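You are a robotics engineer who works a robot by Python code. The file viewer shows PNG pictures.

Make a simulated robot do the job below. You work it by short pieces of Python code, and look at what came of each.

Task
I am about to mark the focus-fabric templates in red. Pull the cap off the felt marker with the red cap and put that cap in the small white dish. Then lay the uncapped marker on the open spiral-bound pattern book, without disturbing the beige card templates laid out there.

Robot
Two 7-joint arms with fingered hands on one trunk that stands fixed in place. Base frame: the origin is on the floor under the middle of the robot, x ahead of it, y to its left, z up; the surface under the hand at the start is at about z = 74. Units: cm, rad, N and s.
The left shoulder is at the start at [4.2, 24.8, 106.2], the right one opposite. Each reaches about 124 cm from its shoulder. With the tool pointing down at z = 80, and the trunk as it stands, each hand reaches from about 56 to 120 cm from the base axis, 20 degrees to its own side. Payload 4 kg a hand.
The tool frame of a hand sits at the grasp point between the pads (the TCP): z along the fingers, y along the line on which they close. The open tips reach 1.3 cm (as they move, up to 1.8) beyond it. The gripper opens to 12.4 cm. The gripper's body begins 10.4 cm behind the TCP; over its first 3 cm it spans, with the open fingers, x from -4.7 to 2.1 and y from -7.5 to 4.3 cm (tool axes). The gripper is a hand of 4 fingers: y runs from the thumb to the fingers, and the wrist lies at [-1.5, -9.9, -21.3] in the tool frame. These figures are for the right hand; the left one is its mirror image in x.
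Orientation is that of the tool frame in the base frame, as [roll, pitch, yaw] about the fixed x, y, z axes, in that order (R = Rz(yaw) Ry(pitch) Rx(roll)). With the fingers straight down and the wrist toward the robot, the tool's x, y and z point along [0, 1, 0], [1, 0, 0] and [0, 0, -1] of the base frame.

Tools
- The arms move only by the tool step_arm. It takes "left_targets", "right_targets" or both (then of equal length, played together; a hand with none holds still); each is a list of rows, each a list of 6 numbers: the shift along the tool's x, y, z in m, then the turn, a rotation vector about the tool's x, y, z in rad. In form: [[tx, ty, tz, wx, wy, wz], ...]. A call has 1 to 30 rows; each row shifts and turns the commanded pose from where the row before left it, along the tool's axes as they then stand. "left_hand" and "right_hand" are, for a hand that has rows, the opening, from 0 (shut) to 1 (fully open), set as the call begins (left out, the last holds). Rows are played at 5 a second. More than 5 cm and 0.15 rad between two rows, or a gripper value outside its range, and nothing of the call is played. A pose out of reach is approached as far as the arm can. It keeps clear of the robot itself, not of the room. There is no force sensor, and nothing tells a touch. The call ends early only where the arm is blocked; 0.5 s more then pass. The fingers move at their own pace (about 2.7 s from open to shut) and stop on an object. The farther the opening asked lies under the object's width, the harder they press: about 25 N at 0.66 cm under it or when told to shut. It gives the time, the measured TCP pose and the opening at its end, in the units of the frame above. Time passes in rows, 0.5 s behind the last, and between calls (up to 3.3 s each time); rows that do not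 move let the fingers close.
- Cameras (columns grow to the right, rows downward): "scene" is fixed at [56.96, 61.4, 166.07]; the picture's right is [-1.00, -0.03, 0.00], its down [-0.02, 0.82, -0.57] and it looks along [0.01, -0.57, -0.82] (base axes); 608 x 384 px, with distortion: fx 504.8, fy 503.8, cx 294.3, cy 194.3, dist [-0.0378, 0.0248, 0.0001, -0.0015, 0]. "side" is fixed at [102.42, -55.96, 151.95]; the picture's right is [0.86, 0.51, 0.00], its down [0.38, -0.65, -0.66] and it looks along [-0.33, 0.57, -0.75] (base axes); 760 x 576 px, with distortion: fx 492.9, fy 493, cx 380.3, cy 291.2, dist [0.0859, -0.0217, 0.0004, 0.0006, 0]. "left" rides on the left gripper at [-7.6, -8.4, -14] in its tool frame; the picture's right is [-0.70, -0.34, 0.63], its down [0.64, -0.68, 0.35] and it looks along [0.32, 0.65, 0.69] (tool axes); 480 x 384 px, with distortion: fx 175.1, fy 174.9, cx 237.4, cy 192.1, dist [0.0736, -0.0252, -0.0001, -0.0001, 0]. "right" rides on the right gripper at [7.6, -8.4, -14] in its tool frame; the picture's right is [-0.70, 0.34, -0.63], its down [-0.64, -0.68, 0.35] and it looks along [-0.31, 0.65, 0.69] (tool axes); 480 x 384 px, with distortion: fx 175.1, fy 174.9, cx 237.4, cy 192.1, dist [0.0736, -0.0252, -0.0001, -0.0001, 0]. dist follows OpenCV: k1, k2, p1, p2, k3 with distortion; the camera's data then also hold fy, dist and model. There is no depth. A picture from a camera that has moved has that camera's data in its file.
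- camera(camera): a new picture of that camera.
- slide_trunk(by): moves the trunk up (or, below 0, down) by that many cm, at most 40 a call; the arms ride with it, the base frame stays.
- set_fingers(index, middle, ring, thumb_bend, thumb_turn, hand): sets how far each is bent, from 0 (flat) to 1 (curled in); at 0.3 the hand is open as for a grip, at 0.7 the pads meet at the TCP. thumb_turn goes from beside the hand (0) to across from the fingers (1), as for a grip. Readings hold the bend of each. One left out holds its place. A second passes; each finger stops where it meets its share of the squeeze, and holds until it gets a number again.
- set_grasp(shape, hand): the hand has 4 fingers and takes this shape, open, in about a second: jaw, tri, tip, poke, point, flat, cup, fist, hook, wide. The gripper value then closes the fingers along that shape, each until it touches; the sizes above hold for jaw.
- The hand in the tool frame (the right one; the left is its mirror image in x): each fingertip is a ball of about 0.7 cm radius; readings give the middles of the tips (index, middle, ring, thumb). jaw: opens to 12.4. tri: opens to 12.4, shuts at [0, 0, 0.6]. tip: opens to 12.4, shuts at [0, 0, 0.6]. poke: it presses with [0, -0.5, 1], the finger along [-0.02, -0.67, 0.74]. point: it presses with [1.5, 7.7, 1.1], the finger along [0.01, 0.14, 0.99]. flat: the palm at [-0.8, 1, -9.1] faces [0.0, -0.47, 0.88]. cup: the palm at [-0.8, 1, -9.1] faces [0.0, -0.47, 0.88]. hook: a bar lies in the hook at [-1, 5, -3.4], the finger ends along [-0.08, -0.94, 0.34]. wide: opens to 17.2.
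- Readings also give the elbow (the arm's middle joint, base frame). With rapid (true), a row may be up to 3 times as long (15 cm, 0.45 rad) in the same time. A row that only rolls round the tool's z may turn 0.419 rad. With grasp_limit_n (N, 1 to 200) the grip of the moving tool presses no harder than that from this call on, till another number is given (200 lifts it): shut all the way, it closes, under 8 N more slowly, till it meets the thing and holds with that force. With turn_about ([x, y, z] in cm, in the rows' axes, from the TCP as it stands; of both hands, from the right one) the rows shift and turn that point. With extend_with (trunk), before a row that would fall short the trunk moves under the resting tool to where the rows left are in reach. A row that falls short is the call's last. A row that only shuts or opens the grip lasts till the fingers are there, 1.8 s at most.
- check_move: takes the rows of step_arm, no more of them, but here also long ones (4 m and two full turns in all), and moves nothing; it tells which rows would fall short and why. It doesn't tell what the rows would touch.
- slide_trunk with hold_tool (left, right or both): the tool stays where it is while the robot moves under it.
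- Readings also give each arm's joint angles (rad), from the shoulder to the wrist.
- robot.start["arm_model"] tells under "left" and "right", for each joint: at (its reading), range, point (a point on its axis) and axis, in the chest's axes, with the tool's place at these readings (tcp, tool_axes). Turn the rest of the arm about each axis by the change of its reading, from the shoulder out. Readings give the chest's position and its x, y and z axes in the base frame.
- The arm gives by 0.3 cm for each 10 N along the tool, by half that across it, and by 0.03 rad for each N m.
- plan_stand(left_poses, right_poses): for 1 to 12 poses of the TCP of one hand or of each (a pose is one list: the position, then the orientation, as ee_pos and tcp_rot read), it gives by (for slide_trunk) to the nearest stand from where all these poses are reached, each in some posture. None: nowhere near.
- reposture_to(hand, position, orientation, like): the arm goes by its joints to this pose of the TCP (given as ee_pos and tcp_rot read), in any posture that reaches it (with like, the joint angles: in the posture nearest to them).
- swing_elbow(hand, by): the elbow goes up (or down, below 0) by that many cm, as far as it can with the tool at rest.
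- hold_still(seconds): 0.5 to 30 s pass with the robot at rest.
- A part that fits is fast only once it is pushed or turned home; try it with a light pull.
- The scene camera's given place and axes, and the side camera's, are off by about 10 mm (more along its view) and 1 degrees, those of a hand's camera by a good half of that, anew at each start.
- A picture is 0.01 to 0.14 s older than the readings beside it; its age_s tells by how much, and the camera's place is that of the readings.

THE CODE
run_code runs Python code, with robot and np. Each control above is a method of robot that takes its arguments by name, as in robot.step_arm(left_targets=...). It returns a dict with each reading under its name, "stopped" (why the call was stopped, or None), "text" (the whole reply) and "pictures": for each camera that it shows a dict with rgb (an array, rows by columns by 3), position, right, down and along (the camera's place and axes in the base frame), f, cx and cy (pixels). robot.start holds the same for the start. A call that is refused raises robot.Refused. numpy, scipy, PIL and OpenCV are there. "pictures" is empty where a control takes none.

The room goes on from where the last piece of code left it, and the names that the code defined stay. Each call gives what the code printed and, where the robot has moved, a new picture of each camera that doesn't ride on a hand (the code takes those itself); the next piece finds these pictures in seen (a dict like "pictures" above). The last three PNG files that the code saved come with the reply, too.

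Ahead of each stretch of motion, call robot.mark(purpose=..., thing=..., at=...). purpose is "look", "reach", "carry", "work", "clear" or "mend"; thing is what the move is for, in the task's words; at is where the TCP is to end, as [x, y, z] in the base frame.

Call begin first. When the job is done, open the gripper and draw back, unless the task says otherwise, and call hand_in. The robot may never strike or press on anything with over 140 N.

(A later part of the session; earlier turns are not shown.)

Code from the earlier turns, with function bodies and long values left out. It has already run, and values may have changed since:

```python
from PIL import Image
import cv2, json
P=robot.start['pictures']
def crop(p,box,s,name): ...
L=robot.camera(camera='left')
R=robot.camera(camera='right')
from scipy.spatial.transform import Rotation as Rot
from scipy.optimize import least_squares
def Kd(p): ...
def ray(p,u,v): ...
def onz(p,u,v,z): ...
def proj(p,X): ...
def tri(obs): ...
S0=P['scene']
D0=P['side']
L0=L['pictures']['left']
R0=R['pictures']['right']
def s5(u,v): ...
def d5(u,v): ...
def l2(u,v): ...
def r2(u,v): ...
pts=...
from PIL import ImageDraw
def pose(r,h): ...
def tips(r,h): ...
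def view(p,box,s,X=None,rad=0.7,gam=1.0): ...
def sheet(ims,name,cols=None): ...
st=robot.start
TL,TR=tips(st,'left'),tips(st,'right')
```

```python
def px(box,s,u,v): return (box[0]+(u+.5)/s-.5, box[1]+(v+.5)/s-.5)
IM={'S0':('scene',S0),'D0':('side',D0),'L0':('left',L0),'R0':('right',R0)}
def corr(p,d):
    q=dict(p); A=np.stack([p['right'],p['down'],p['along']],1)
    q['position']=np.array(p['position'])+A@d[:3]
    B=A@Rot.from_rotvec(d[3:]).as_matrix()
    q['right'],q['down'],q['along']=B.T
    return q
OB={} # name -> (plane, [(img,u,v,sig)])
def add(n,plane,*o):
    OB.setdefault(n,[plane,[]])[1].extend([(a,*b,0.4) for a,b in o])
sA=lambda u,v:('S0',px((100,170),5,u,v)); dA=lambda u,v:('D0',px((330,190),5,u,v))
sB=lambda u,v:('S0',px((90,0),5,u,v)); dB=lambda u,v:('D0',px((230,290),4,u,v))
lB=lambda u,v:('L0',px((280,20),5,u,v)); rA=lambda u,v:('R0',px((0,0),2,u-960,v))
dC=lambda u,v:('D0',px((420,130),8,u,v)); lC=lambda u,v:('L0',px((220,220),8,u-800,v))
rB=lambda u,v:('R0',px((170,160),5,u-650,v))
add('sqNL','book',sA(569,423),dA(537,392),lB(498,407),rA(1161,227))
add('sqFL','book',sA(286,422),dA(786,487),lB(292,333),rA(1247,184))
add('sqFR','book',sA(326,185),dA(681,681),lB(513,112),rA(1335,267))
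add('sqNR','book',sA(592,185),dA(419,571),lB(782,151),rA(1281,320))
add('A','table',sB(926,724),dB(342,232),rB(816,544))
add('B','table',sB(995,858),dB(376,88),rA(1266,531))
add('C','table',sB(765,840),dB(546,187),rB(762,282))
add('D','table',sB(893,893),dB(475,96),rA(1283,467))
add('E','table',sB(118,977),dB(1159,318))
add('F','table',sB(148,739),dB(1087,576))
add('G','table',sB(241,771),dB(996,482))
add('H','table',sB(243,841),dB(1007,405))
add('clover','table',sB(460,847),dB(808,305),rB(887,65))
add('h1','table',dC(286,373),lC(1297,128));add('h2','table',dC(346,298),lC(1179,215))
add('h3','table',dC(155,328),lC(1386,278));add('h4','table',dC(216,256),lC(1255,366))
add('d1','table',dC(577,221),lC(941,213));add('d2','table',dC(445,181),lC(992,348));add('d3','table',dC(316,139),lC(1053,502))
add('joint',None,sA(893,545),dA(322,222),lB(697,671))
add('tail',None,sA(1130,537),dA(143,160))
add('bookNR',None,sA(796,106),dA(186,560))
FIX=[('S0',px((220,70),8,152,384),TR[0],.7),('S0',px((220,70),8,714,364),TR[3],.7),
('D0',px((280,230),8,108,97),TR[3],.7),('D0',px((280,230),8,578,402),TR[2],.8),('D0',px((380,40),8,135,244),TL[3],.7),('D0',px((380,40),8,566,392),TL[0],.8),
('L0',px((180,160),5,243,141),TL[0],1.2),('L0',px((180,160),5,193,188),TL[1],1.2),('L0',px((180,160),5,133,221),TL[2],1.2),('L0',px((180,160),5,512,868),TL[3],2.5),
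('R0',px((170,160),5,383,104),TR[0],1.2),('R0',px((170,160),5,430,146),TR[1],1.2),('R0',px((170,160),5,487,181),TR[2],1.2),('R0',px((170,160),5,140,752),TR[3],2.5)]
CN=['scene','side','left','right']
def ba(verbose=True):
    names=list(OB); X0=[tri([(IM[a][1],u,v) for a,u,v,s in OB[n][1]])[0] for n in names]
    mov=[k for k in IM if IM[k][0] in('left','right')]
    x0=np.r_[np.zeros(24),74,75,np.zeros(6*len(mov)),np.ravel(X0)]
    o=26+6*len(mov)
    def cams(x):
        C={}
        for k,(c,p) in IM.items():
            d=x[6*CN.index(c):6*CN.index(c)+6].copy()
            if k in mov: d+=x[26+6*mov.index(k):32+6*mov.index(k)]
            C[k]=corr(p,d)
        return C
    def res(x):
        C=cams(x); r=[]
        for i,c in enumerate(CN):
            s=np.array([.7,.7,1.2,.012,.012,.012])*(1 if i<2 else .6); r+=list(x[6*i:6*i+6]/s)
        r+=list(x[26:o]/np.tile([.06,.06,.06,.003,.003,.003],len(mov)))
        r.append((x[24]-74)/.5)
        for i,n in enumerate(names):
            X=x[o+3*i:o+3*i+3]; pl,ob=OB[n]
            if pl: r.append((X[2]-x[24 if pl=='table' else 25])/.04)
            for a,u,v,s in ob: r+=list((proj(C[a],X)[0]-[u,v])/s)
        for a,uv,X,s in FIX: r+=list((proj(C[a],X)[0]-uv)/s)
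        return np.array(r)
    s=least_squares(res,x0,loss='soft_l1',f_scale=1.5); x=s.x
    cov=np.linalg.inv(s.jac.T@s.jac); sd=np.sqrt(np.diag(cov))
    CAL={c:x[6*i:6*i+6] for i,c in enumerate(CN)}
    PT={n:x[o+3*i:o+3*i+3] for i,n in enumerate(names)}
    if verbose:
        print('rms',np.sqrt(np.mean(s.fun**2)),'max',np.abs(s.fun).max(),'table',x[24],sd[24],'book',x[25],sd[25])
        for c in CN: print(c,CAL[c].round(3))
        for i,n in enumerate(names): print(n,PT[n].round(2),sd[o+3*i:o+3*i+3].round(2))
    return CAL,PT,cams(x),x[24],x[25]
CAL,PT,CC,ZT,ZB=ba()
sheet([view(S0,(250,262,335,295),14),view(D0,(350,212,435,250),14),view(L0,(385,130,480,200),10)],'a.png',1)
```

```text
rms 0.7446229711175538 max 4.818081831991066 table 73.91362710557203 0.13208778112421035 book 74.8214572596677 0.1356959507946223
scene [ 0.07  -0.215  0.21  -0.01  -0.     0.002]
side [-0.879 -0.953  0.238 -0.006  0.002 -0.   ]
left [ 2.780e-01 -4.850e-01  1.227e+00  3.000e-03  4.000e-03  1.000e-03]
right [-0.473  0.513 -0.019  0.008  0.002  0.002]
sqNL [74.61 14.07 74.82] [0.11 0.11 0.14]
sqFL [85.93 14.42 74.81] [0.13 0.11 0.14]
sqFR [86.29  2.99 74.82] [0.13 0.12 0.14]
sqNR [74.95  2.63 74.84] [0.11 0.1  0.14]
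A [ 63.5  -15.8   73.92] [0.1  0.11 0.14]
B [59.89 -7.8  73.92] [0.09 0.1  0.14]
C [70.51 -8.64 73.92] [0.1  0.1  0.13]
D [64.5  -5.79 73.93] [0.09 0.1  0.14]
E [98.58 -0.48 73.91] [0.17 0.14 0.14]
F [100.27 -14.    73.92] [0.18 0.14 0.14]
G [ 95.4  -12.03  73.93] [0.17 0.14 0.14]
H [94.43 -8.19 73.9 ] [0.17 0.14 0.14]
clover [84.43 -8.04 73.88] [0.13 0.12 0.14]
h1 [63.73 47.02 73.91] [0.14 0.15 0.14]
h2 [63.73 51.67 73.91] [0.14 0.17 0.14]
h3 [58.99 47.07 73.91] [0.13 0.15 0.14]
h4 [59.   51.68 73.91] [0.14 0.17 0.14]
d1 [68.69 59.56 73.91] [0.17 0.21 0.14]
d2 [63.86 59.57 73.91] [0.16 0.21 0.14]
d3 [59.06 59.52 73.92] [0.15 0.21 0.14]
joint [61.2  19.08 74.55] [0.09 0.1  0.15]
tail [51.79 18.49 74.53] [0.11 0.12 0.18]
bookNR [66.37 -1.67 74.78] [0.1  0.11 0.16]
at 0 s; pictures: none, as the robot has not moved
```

View /workdir/runs/start0/a.png

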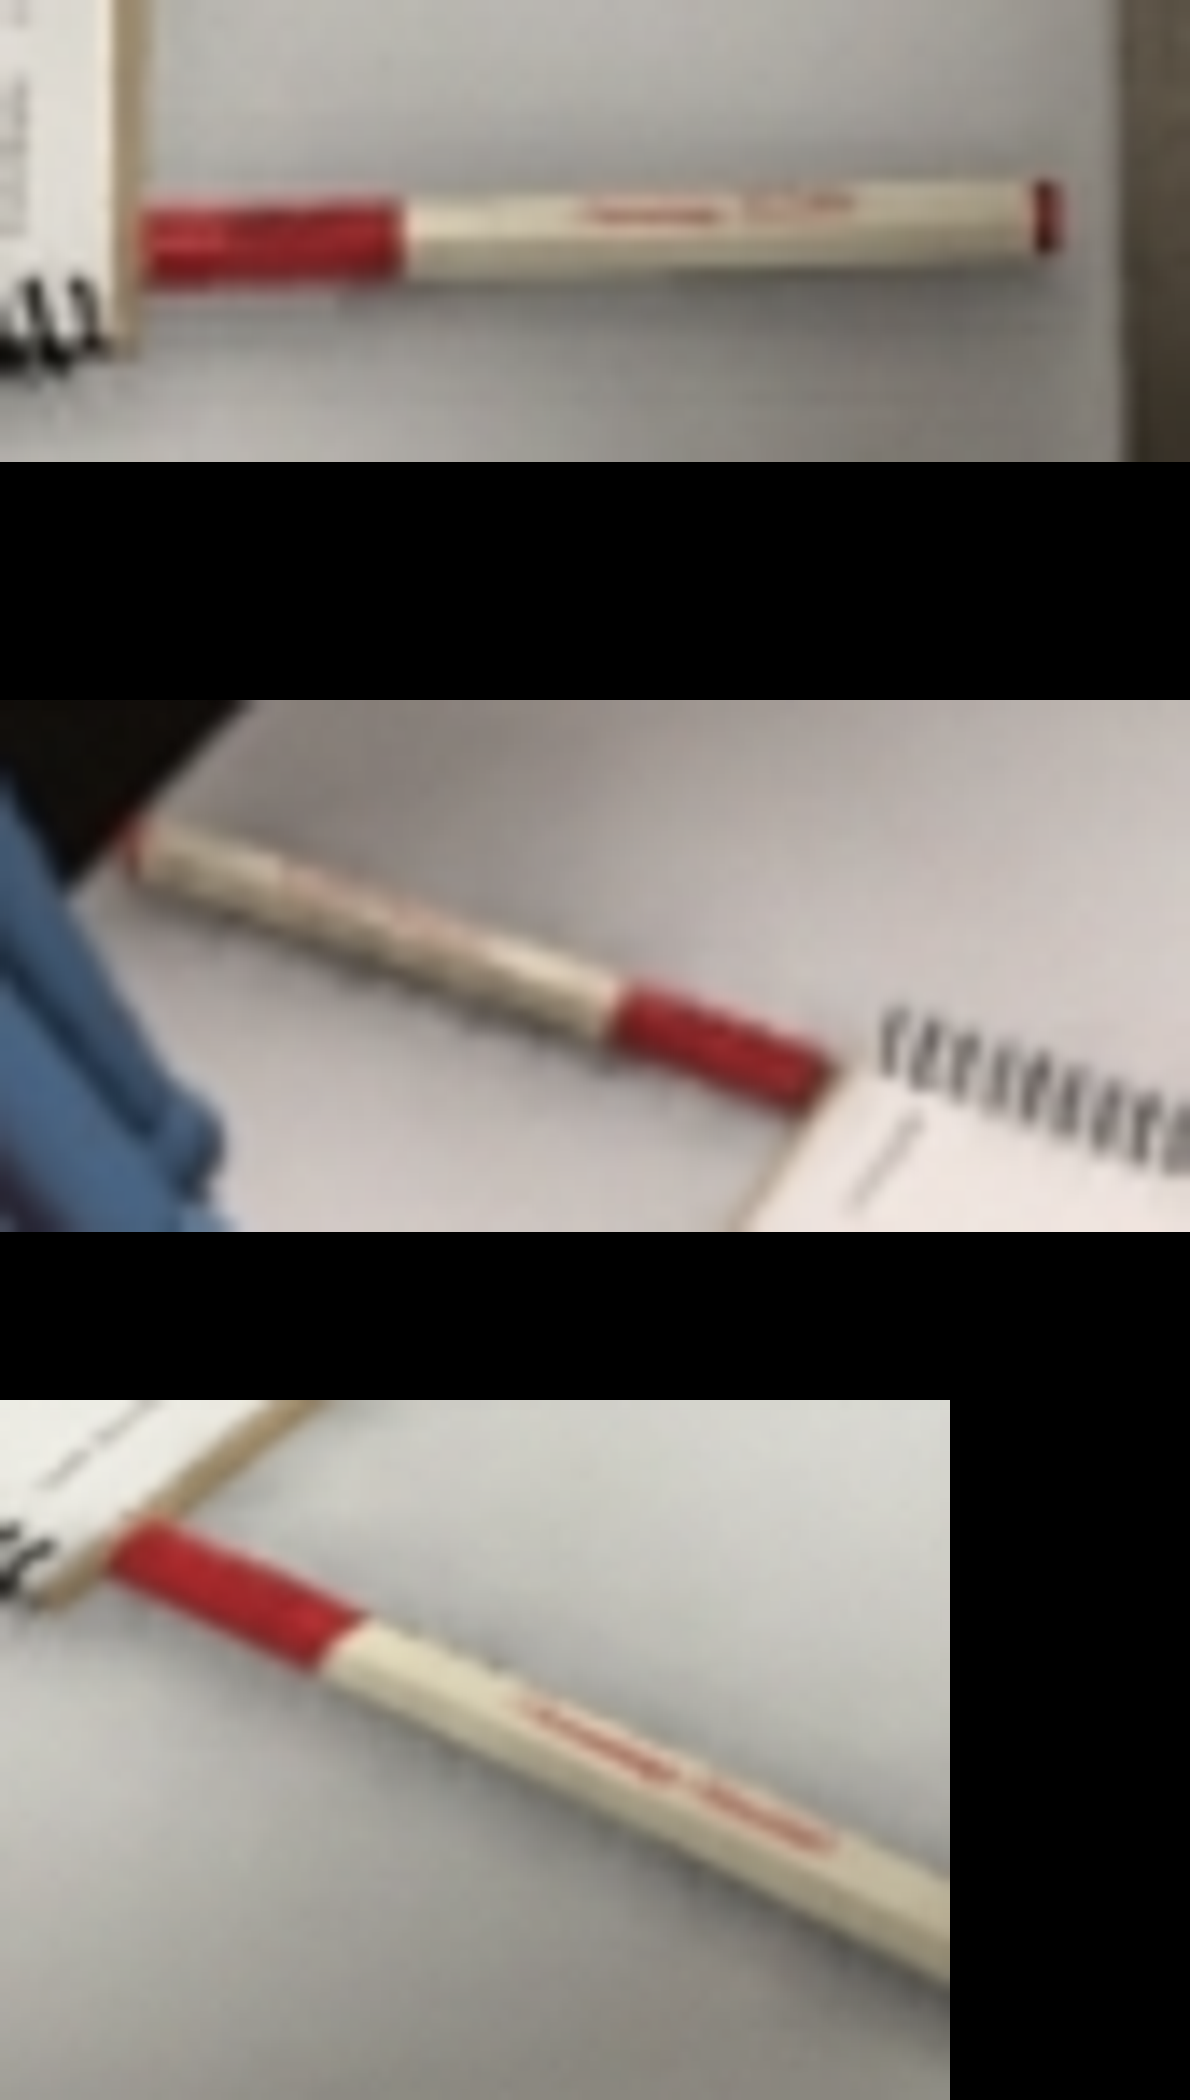

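```python
Sc,Dc=CC['S0'],CC['D0']
def T2(a,b): return tri([(CC[a[0]],*a[1]),(CC[b[0]],*b[1])])
print('dish rim',T2(sB(342,536),dB(799,697)),'floor',T2(sB(349,551),dB(797,707)))
for uv in [(660,697),(938,697),(799,556),(799,839)]: print(onz(Dc,*dB(*uv)[1],76.2).round(1))
for uv in [(716,707),(877,707)]: print(onz(Dc,*dB(*uv)[1],74.4).round(1))
for n,uv in dict(bookNL=(790,580),bookFL=(70,598),bookFR=(157,126),sheetNL=(735,455),sheetFL=(185,455),sheetFR=(245,163),sheetNR=(745,165),spN=(770,560),spF=(90,578)).items():
    print(n,onz(Sc,*sA(*uv)[1],ZB).round(1))
print('capend',onz(Sc,*px((250,262),14,142,248),74.55),'joint',onz(Sc,*px((250,262),14,405,241),74.55),'tail',onz(Sc,*px((250,262),14,1060,215),74.55))
from scipy.spatial.transform import Slerp
def Rdown(yaw,roll=0,pitch=0):
    # yaw (deg) of tool x; then turns about tool x and tool y
    return Rot.from_euler('xyz',[np.pi,0,np.radians(yaw)]).as_matrix()@Rot.from_euler('x',roll,degrees=True).as_matrix()@Rot.from_euler('y',pitch,degrees=True).as_matrix()
def torows(p,Rm,seq):
    rows=[]
    for q,Q in seq:
        rows.append([float(v) for v in np.r_[Rm.T@(q-p)/100,Rot.from_matrix(Rm.T@Q).as_rotvec()]]); p,Rm=np.array(q,float),Q
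    return rows
def chk(h,seq,r):
    p,Rm=pose(r,h); o=robot.check_move(**{h+'_targets':torows(p,Rm,[(np.array(a,float),b) for a,b in seq])}); print(h,o['text'])
chk('left',[([55.1,18.7,82],Rdown(3.6)),([55.1,18.7,75.2],Rdown(3.6)),([55.1,18.7,82],Rdown(3.6)),([61,11,86],Rdown(0,-15)),([74,17,80],Rdown(1.8)),([74,17,76],Rdown(1.8))],st)
chk('right',[([72,8,92],Rdown(180,-15)),([69,11,86],Rdown(180,-15)),([75,11,86],Rdown(180,-15)),([90,-24,84],Rdown(135)),([90,-24,76],Rdown(135))],st)
print(Rdown(0,-15),Rdown(180,-15))
```

```text
dish rim (array([ 92.54, -25.47,  75.91]), [0.03, 0.03]) floor (array([ 92.48, -25.46,  74.84]), [0.02, 0.02])
[ 87.9 -28.4  76.2]
[ 97.2 -22.8  76.2]
[ 90.  -20.4  76.2]
[ 94.9 -30.3  76.2]
[ 89.7 -26.9  74.4]
[ 95.2 -23.7  74.4]
bookNL [65.1 20.8 74.8]
bookFL [93.1 22.3 74.8]
bookFR [94.2  0.  74.8]
sheetNL [67.7 15.4 74.8]
sheetFL [89.8 16.  74.8]
sheetFR [90.   1.9 74.8]
sheetNR [68.3  1.5 74.8]
spN [66.  20.  74.8]
spF [92.5 21.4 74.8]
capend [64.82210397 19.30764144 74.55      ] joint [61.13101575 19.11365476 74.55      ] tail [51.91584168 18.50538713 74.55      ]
left every row is in reach
left fingertips at the last pose, as now bent (base frame): [[73.4, 10.1, 75.7], [75.1, 10.2, 75.7], [76.8, 10.1, 76.2], [73.8, 23.9, 76.1]]
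right every row is in reach
right fingertips at the last pose, as now bent (base frame): [[94.2, -18.6, 75.6], [95.4, -19.8, 75.6], [96.7, -21.0, 76.1], [85.0, -28.9, 76.0]]
[[ 1.          0.          0.        ]
 [ 0.         -0.96592583 -0.25881905]
 [ 0.          0.25881905 -0.96592583]] [[-1.00000000e+00  1.18291797e-16  3.16961915e-17]
 [ 1.22464680e-16  9.65925826e-01  2.58819045e-01]
 [ 0.00000000e+00  2.58819045e-01 -9.65925826e-01]]
at 0 s; pictures: scene, side
```

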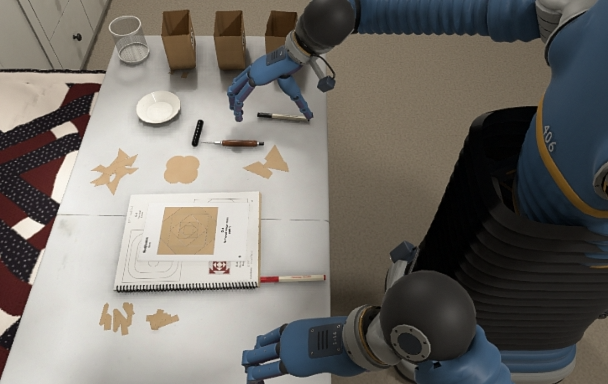

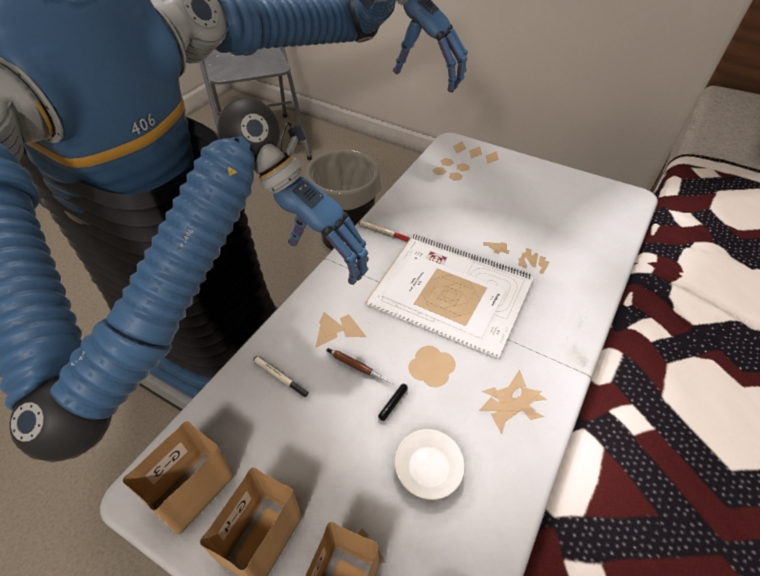

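```python
from scipy.interpolate import PchipInterpolator
cur=dict(st); CMD={h:pose(st,h) for h in('left','right')}
def path(h,wps,n=None,v=3.6,w=0.115,nmin=3):
    p0,R0_=CMD[h]; Ps=[p0]+[np.array(a,float) for a,b in wps]; Rs=[R0_]+[b for a,b in wps]
    seg=[max(np.linalg.norm(Ps[i+1]-Ps[i])/v,Rot.from_matrix(Rs[i].T@Rs[i+1]).magnitude()/w,1e-3) for i in range(len(wps))]
    T=np.r_[0,np.cumsum(seg)]
    rv=[Rot.from_matrix(R0_.T@Q).as_rotvec() for Q in Rs]
    f=PchipInterpolator(T,np.c_[Ps,rv])
    n=n or max(nmin,int(np.ceil(T[-1]*1.33)))
    t=np.linspace(0,1,401); sp=np.clip(np.minimum(t,1-t)/.25,0,1); s=np.cumsum(sp); s=(s-s[0])/(s[-1]-s[0])
    X=f(np.interp(np.arange(1,n+1)/n,t,s)*T[-1])
    return [(x[:3],R0_@Rot.from_rotvec(x[3:]).as_matrix()) for x in X]
def show(r):
    print('t',r.get('clock'),'stopped',r['stopped'])
    for h in('left','right'):
        if h+'_ee_pos' in r:
            p,Rm=pose(r,h)
            print(h,p,r[h+'_tcp_rot'],'err',(p-CMD[h][0]).round(2),np.round(Rot.from_matrix(CMD[h][1].T@Rm).as_rotvec(),3),'gap',r[h+'_finger_gap'],r[h+'_shape'],r[h+'_bend'],'\n  tips',r[h+'_fingertips'],'\n  q',r[h+'_joint angles'],'elbow',r[h+'_elbow'])
def go(left=None,right=None,lh=None,rh=None,dry=False,**kw):
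    global cur
    a={}
    for h,s in(('left',left),('right',right)):
        if s is not None:
            rows=torows(*CMD[h],s); a[h+'_targets']=rows; A=np.array(rows)
            print(h,len(rows),'rows; max',np.linalg.norm(A[:,:3],axis=1).max().round(3),np.linalg.norm(A[:,3:],axis=1).max().round(3))
    if dry: print(robot.check_move(**a)['text']); return
    if lh is not None:a['left_hand']=lh
    if rh is not None:a['right_hand']=rh
    cur=robot.step_arm(**a,**kw)
    for h,s in(('left',left),('right',right)):
        if s is not None: CMD[h]=s[-1]
    show(cur); return cur
def cam(c): return robot.camera(camera=c)['pictures'][c]
G=np.array([55.2,18.71,75.2]); RG=Rdown(3.6)
robot.mark(purpose='reach',thing='felt marker with the red cap',at=G.tolist())
cur=robot.set_grasp(shape='tri',hand='left'); show(cur)
s=path('left',[([55.2,21.5,86],Rdown(14)),([55.2,18.71,79.5],RG)])
go(left=s,lh=0.28)
L1=cam('left'); r1=cur
Lc=corr(L1,CAL['left'])
view(Lc,(0,0,480,384),3,np.vstack([tips(cur,'left'),PT['joint'],PT['tail']]),gam=.8).save('a.png')
```

```text
t 0.9 stopped None
left [54.69 42.54 99.54] [-3.14, 0.004, 1.569] err [0.01 0.   0.  ] [0. 0. 0.] gap 12.38 tri [0.3, 0.3, 0.94, 0.3, 0.98] 
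  tips [[-0.8, 6.99, 0.52], [0.91, 6.89, 0.46], [2.3, -0.98, -6.39], [0.03, -6.81, 0.09]] 
  q [0.817, 1.232, -0.136, 2.316, 1.241, -1.712, 0.747] elbow [17.94, 73.47, 94.52]
right [62.67 -8.43 92.08] [-3.141, 0.001, 1.571] err [ 0.    0.   -0.03] [0. 0. 0.] gap 12.41 jaw [0.3, 0.3, 0.3, 0.3, 0.98] 
  tips [[0.77, 6.91, 0.44], [-0.85, 6.86, 0.5], [-2.57, 6.98, 0.03], [-0.02, -6.94, 0.07]] 
  q [1.241, 0.548, -0.846, 2.225, 0.766, -1.997, 1.133] elbow [45.73, -49.89, 87.14]
left 18 rows; max 0.026 0.122
t 5.7 stopped None
left [55.26 18.76 79.73] [-3.137, 0.002, 0.069] err [0.06 0.05 0.23] [ 0.005 -0.002 -0.006] gap 3.54 tri [0.59, 0.59, 0.95, 0.59, 1.0] 
  tips [[-0.93, 2.36, 0.41], [0.8, 2.39, 0.44], [2.38, -1.02, -6.58], [-0.03, -2.53, 0.73]] 
  q [0.787, 0.799, -0.517, 2.203, 1.501, -1.546, -0.459] elbow [29.16, 60.68, 77.74]
right [62.67 -8.44 92.08] [-3.141, 0.001, 1.571] err [ 0.   -0.01 -0.03] [0. 0. 0.] gap 12.41 jaw [0.3, 0.3, 0.3, 0.3, 0.98] 
  tips [[0.77, 6.91, 0.44], [-0.85, 6.86, 0.5], [-2.57, 6.98, 0.03], [-0.02, -6.94, 0.07]] 
  q [1.241, 0.546, -0.848, 2.225, 0.764, -1.998, 1.133] elbow [46.05, -49.67, 86.89]
at 6 s; pictures: scene, side, a.png
```

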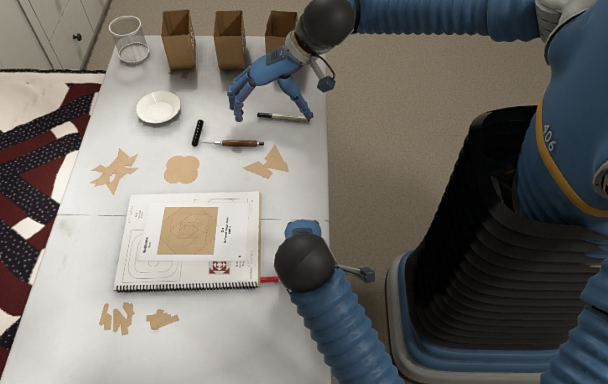

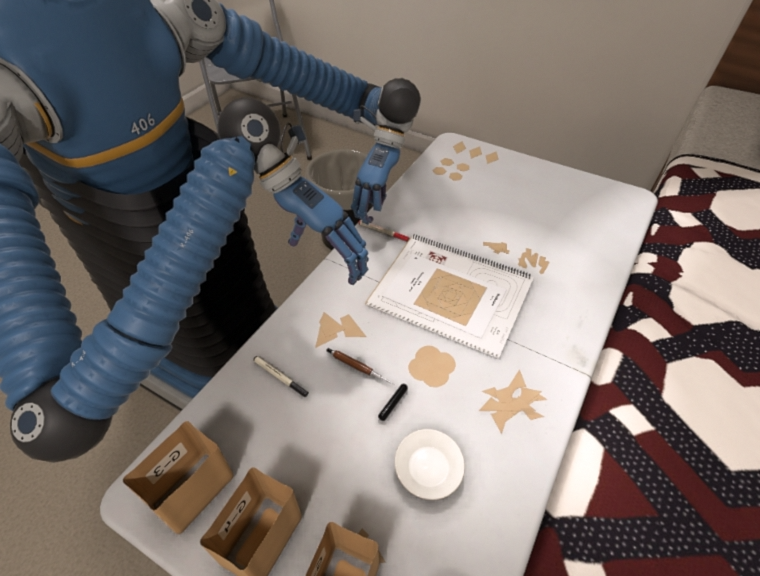

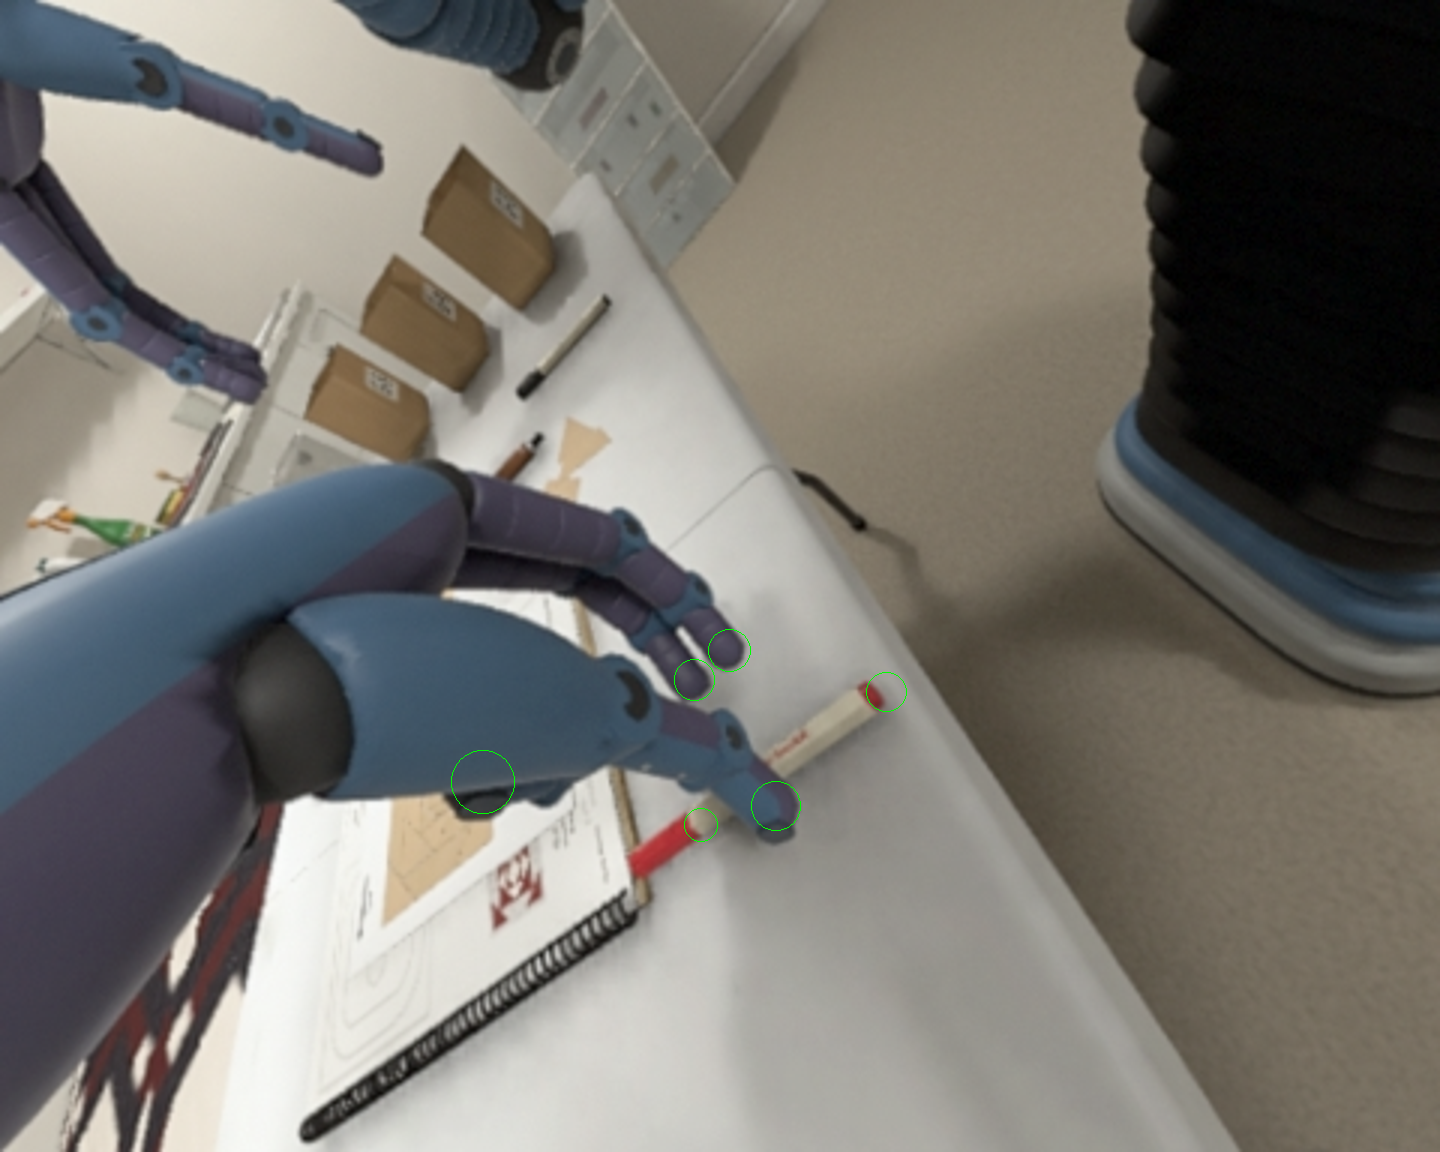

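```python
print(cur['text']); print(L1['position'],L1['age_s'])
L1=cam('left'); print(L1['position'])
view(L1,(150,190,310,320),8,gam=1).save('a1.png')
view(L1,(90,90,220,170),8,gam=1).save('a2.png')
view(L1,(90,260,220,384),8,gam=1).save('a3.png')
```

```text
clock: 5.7
left_ee_pos: [55.26, 18.76, 79.73]
left_tcp_rot: [-3.137, 0.002, 0.069]
left_finger_gap: 3.54
left_shape: tri
left_bend: [0.59, 0.59, 0.95, 0.59, 1.0]
left_fingertips: [[-0.93, 2.36, 0.41], [0.8, 2.39, 0.44], [2.38, -1.02, -6.58], [-0.03, -2.53, 0.73]]
left_joint angles: [0.787, 0.799, -0.517, 2.203, 1.501, -1.546, -0.459]
left_elbow: [29.16, 60.68, 77.74]
right_ee_pos: [62.67, -8.44, 92.08]
right_tcp_rot: [-3.141, 0.001, 1.571]
right_finger_gap: 12.41
right_shape: jaw
right_bend: [0.3, 0.3, 0.3, 0.3, 0.98]
right_fingertips: [[0.77, 6.91, 0.44], [-0.85, 6.86, 0.5], [-2.57, 6.98, 0.03], [-0.02, -6.94, 0.07]]
right_joint angles: [1.241, 0.546, -0.848, 2.225, 0.764, -1.998, 1.133]
right_elbow: [46.05, -49.67, 86.89]
left joints allow a turn about the tool's z of: [2.793, -2.967]
trunk travel left (down, up): [-22.5, 25.3]
chest position: [0.84, 0.1, 106.52]
chest axes: [[0.9876, -0.0002, -0.1571], [0.0, 1.0, -0.001], [0.1571, 0.001, 0.9876]]
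[47.22 26.49 93.72] 0.113
[47.22 26.49 93.72]
at 6 s; pictures: a1.png, a2.png, a3.png
```

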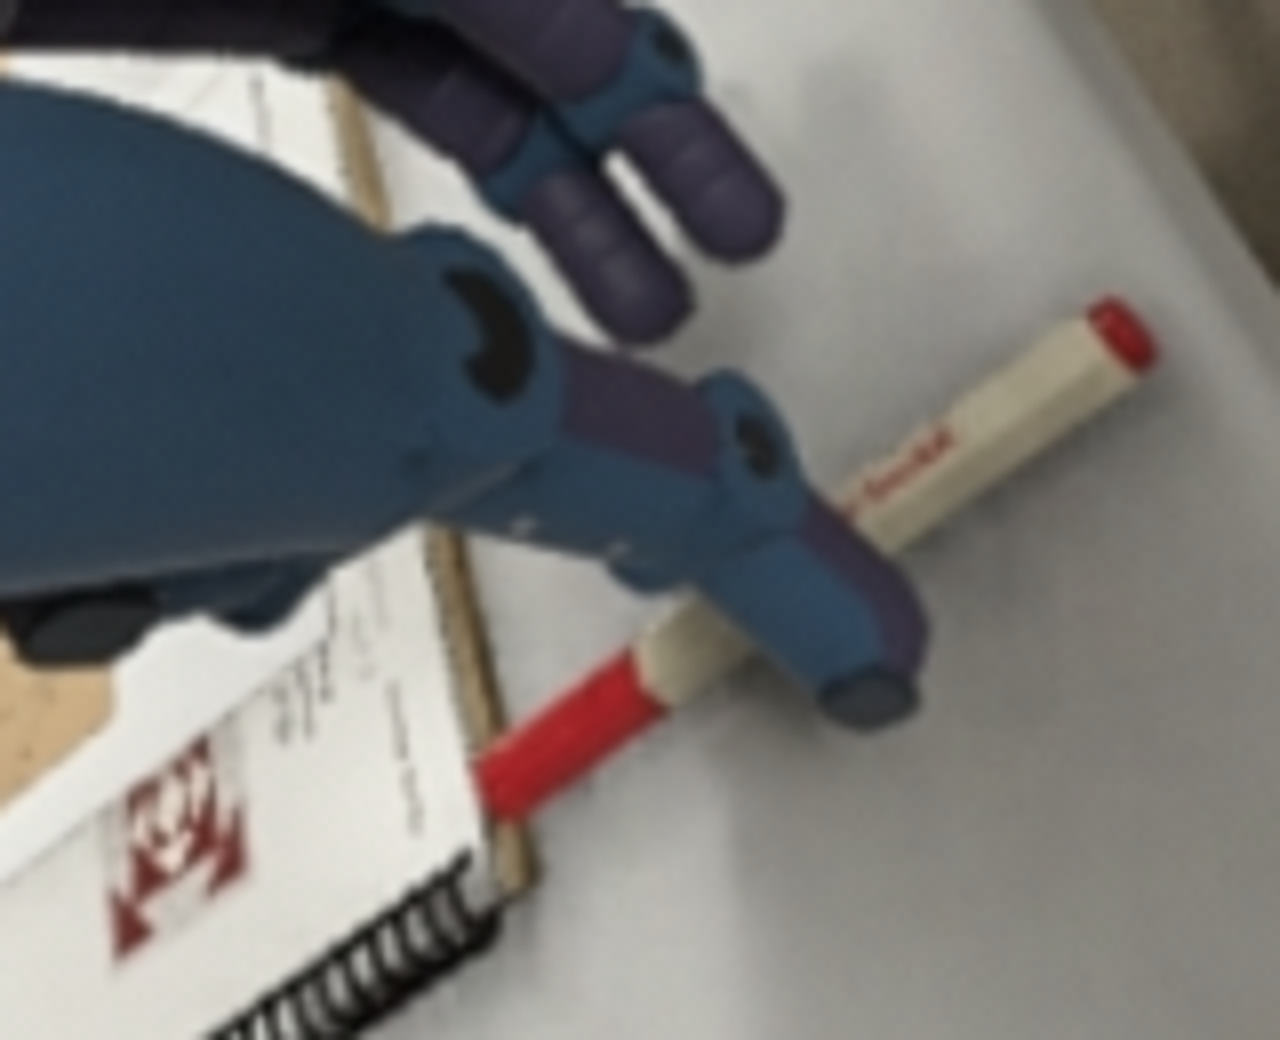

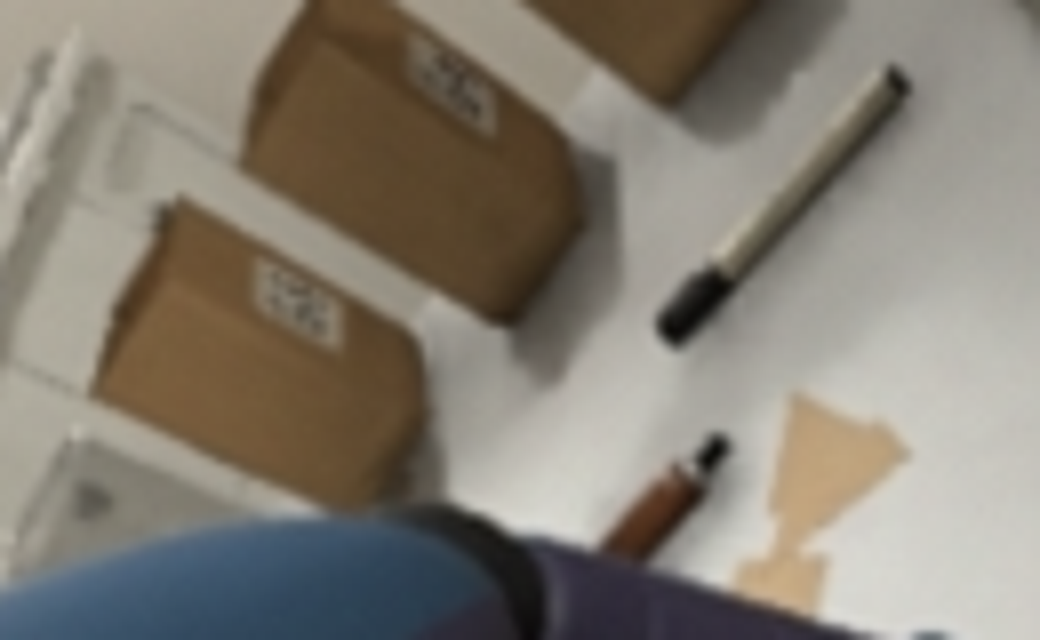

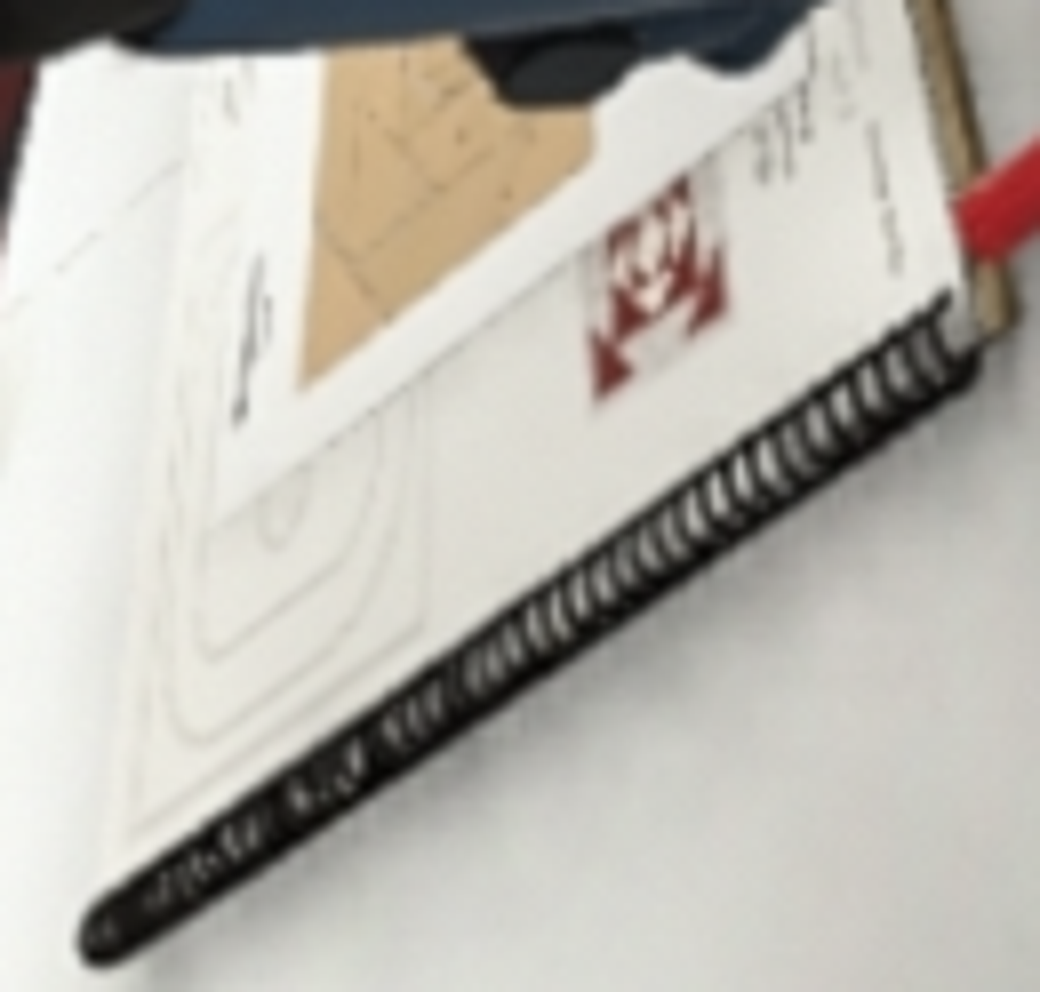

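```python
IM['L1']=('left',L1)
a1=lambda u,v:('L1',px((150,190),8,u,v));a2=lambda u,v:('L1',px((90,90),8,u,v));a3=lambda u,v:('L1',px((90,260),8,u,v))
add('tail',None,a1(1127,333));add('joint',None,a1(648,680))
add('A','table',a2(797,390));add('B','table',a2(912,453))
add('sqFL','book',a3(298,394));add('sqNL','book',a3(597,158))
add('bj',None,a2(718,275),dB(247,376),sB(909,577))
T1=tips(r1,'left')
FIX+=[('L1',px((150,190),8,732,210),T1[0],1.2),('L1',px((150,190),8,640,292),T1[1],1.2),('L1',px((150,190),8,865,640),T1[3],2)]
CAL,PT,CC,ZT,ZB=ba()
d=PT['joint']-PT['tail'];print(np.degrees(np.arctan2(d[1],d[0])))
```

```text
rms 0.7572341916789072 max 4.657371669114951 table 74.05111181721493 0.10319634897665768 book 74.93051367068324 0.10121345560027642
scene [ 0.034  0.039  0.596 -0.007 -0.001  0.003]
side [-0.862 -0.806  0.492 -0.004  0.002 -0.   ]
left [ 4.150e-01 -5.390e-01  1.118e+00  3.000e-03  2.000e-03  1.000e-03]
right [-0.479  0.536  0.019  0.009  0.004  0.002]
sqNL [74.58 14.01 74.92] [0.09 0.08 0.1 ]
sqFL [85.9  14.34 74.93] [0.12 0.1  0.1 ]
sqFR [86.25  2.95 74.93] [0.12 0.11 0.11]
sqNR [74.94  2.6  74.95] [0.1  0.09 0.1 ]
A [ 63.52 -15.77  74.05] [0.1  0.11 0.11]
B [59.93 -7.81 74.07] [0.09 0.09 0.11]
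C [70.52 -8.64 74.05] [0.1  0.1  0.11]
D [64.53 -5.79 74.06] [0.09 0.09 0.11]
E [98.49 -0.53 74.04] [0.15 0.14 0.11]
F [100.17 -14.01  74.06] [0.17 0.14 0.11]
G [ 95.32 -12.05  74.07] [0.16 0.14 0.11]
H [94.35 -8.21 74.04] [0.15 0.14 0.11]
clover [84.39 -8.05 74.02] [0.13 0.12 0.11]
h1 [63.74 46.92 74.05] [0.12 0.13 0.11]
h2 [63.73 51.57 74.05] [0.13 0.14 0.11]
h3 [59.   46.97 74.05] [0.11 0.12 0.11]
h4 [59.01 51.58 74.05] [0.12 0.14 0.11]
d1 [68.69 59.45 74.05] [0.14 0.17 0.11]
d2 [63.87 59.46 74.05] [0.14 0.17 0.11]
d3 [59.07 59.41 74.06] [0.13 0.16 0.11]
joint [61.24 19.04 74.71] [0.08 0.07 0.11]
tail [51.99 18.47 74.75] [0.07 0.07 0.13]
bookNR [66.4  -1.69 74.91] [0.1  0.1  0.14]
bj [ 64.77 -24.5   74.78] [0.12 0.14 0.15]
3.5091786033817596
at 6 s; pictures: none, as the robot has not moved
```

```python
RG=Rdown(3.3,3)
G=np.array([55.2,18.62,75.3])
robot.mark(purpose='reach',thing='felt marker with the red cap',at=G.tolist())
go(left=path('left',[(G,RG)],n=5),lh=0.22)
print(tips(cur,'left').round(2))
L2=cam('left'); r2_=cur
view(corr(L2,CAL['left']),(160,170,320,300),8,np.vstack([tips(cur,'left'),PT['joint'],PT['tail']]),gam=.8).save('b1.png')
```

```text
left 5 rows; max 0.011 0.014
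t 7.0 stopped None
left [55.22 18.62 75.56] [-3.087, -0.001, 0.061] err [0.02 0.   0.26] [ 0.002  0.001 -0.003] gap 2.73 tri [0.61, 0.61, 0.95, 0.61, 1.0] 
  tips [[-0.81, 2.06, 0.5], [0.89, 1.97, 0.45], [2.38, -1.02, -6.58], [0.01, -2.2, 0.72]] 
  q [0.754, 0.799, -0.567, 2.19, 1.429, -1.536, -0.49] elbow [28.04, 60.64, 76.9]
right [62.68 -8.44 92.08] [-3.141, 0.001, 1.571] err [ 0.01 -0.01 -0.03] [0. 0. 0.] gap 12.41 jaw [0.3, 0.3, 0.3, 0.3, 0.98] 
  tips [[0.77, 6.91, 0.44], [-0.85, 6.86, 0.5], [-2.57, 6.98, 0.03], [-0.02, -6.94, 0.07]] 
  q [1.241, 0.546, -0.848, 2.225, 0.764, -1.998, 1.133] elbow [46.05, -49.67, 86.89]
[[54.54 16.54 74.95]
 [56.23 16.74 75.  ]
 [57.55 19.42 82.19]
 [55.09 20.85 74.96]]
at 7 s; pictures: scene, side, b1.png
```

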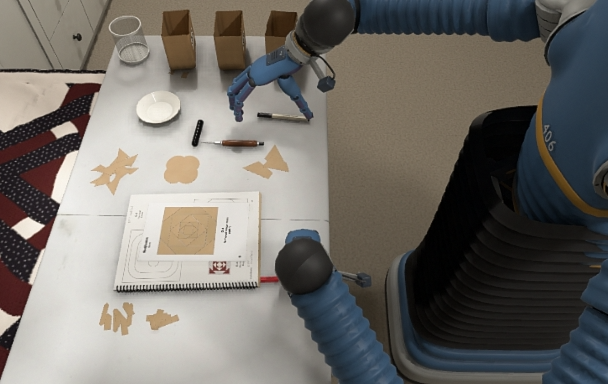

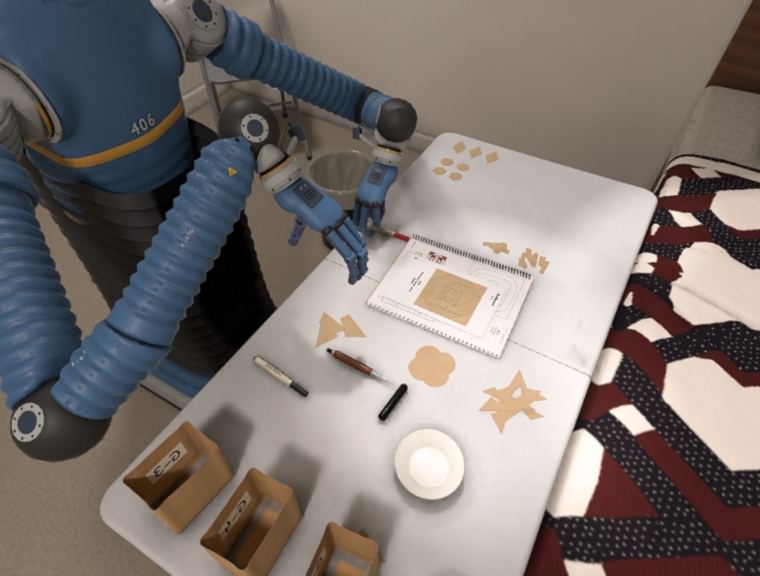

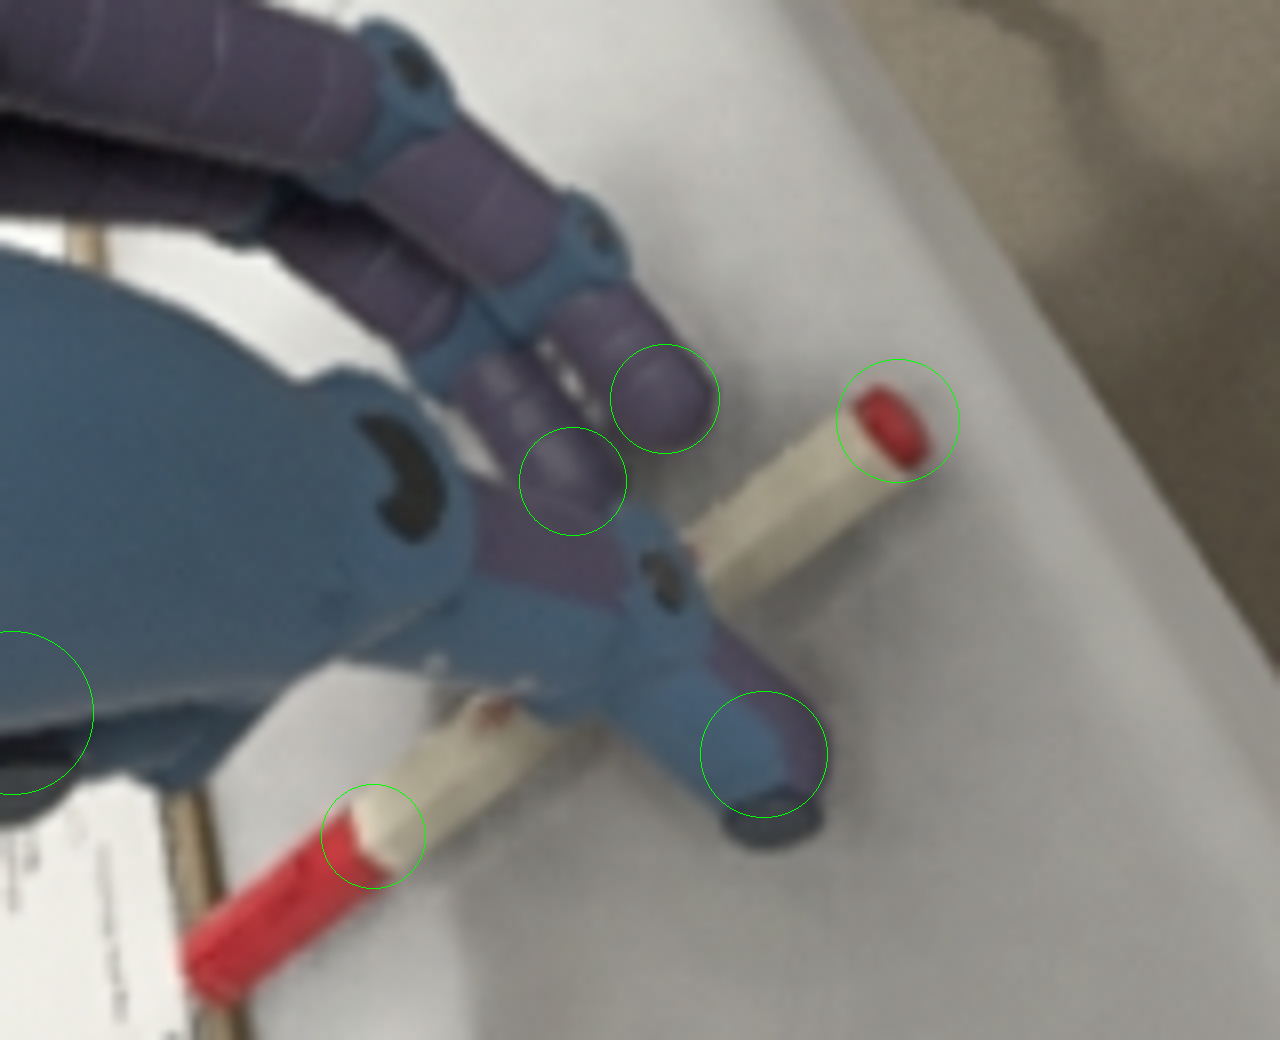

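```python
G2=np.array([55.2,18.62,75.1])
go(left=[(G2,RG)]*5,lh=0.0)
print(tips(cur,'left').round(2))
L3=cam('left'); r3=cur
view(corr(L3,CAL['left']),(160,170,320,300),8,np.vstack([tips(cur,'left'),PT['joint'],PT['tail']]),gam=.8).save('b2.png')
```

```text
left 5 rows; max 0.002 0.0
t 8.5 stopped None
left [55.28 18.8  75.28] [-3.087, -0.001, 0.061] err [0.08 0.18 0.18] [ 0.002  0.001 -0.003] gap 0.89 tri [0.69, 0.69, 0.96, 0.66, 1.0] 
  tips [[-0.91, 0.95, 0.58], [0.94, 0.89, 0.38], [2.43, -0.95, -6.96], [-0.01, -1.4, 0.69]] 
  q [0.749, 0.794, -0.56, 2.19, 1.426, -1.543, -0.492] elbow [28.32, 60.64, 76.63]
right [62.67 -8.43 92.08] [-3.141, 0.001, 1.571] err [ 0.    0.   -0.03] [0. 0. 0.] gap 12.41 jaw [0.3, 0.3, 0.3, 0.3, 0.98] 
  tips [[0.77, 6.91, 0.44], [-0.85, 6.86, 0.5], [-2.57, 6.98, 0.03], [-0.02, -6.94, 0.07]] 
  q [1.243, 0.546, -0.846, 2.225, 0.766, -2.0, 1.133] elbow [46.05, -49.67, 86.89]
[[54.43 17.83 74.65]
 [56.27 17.99 74.85]
 [57.66 19.52 82.28]
 [55.18 20.23 74.67]]
at 8 s; pictures: scene, side, b2.png
```

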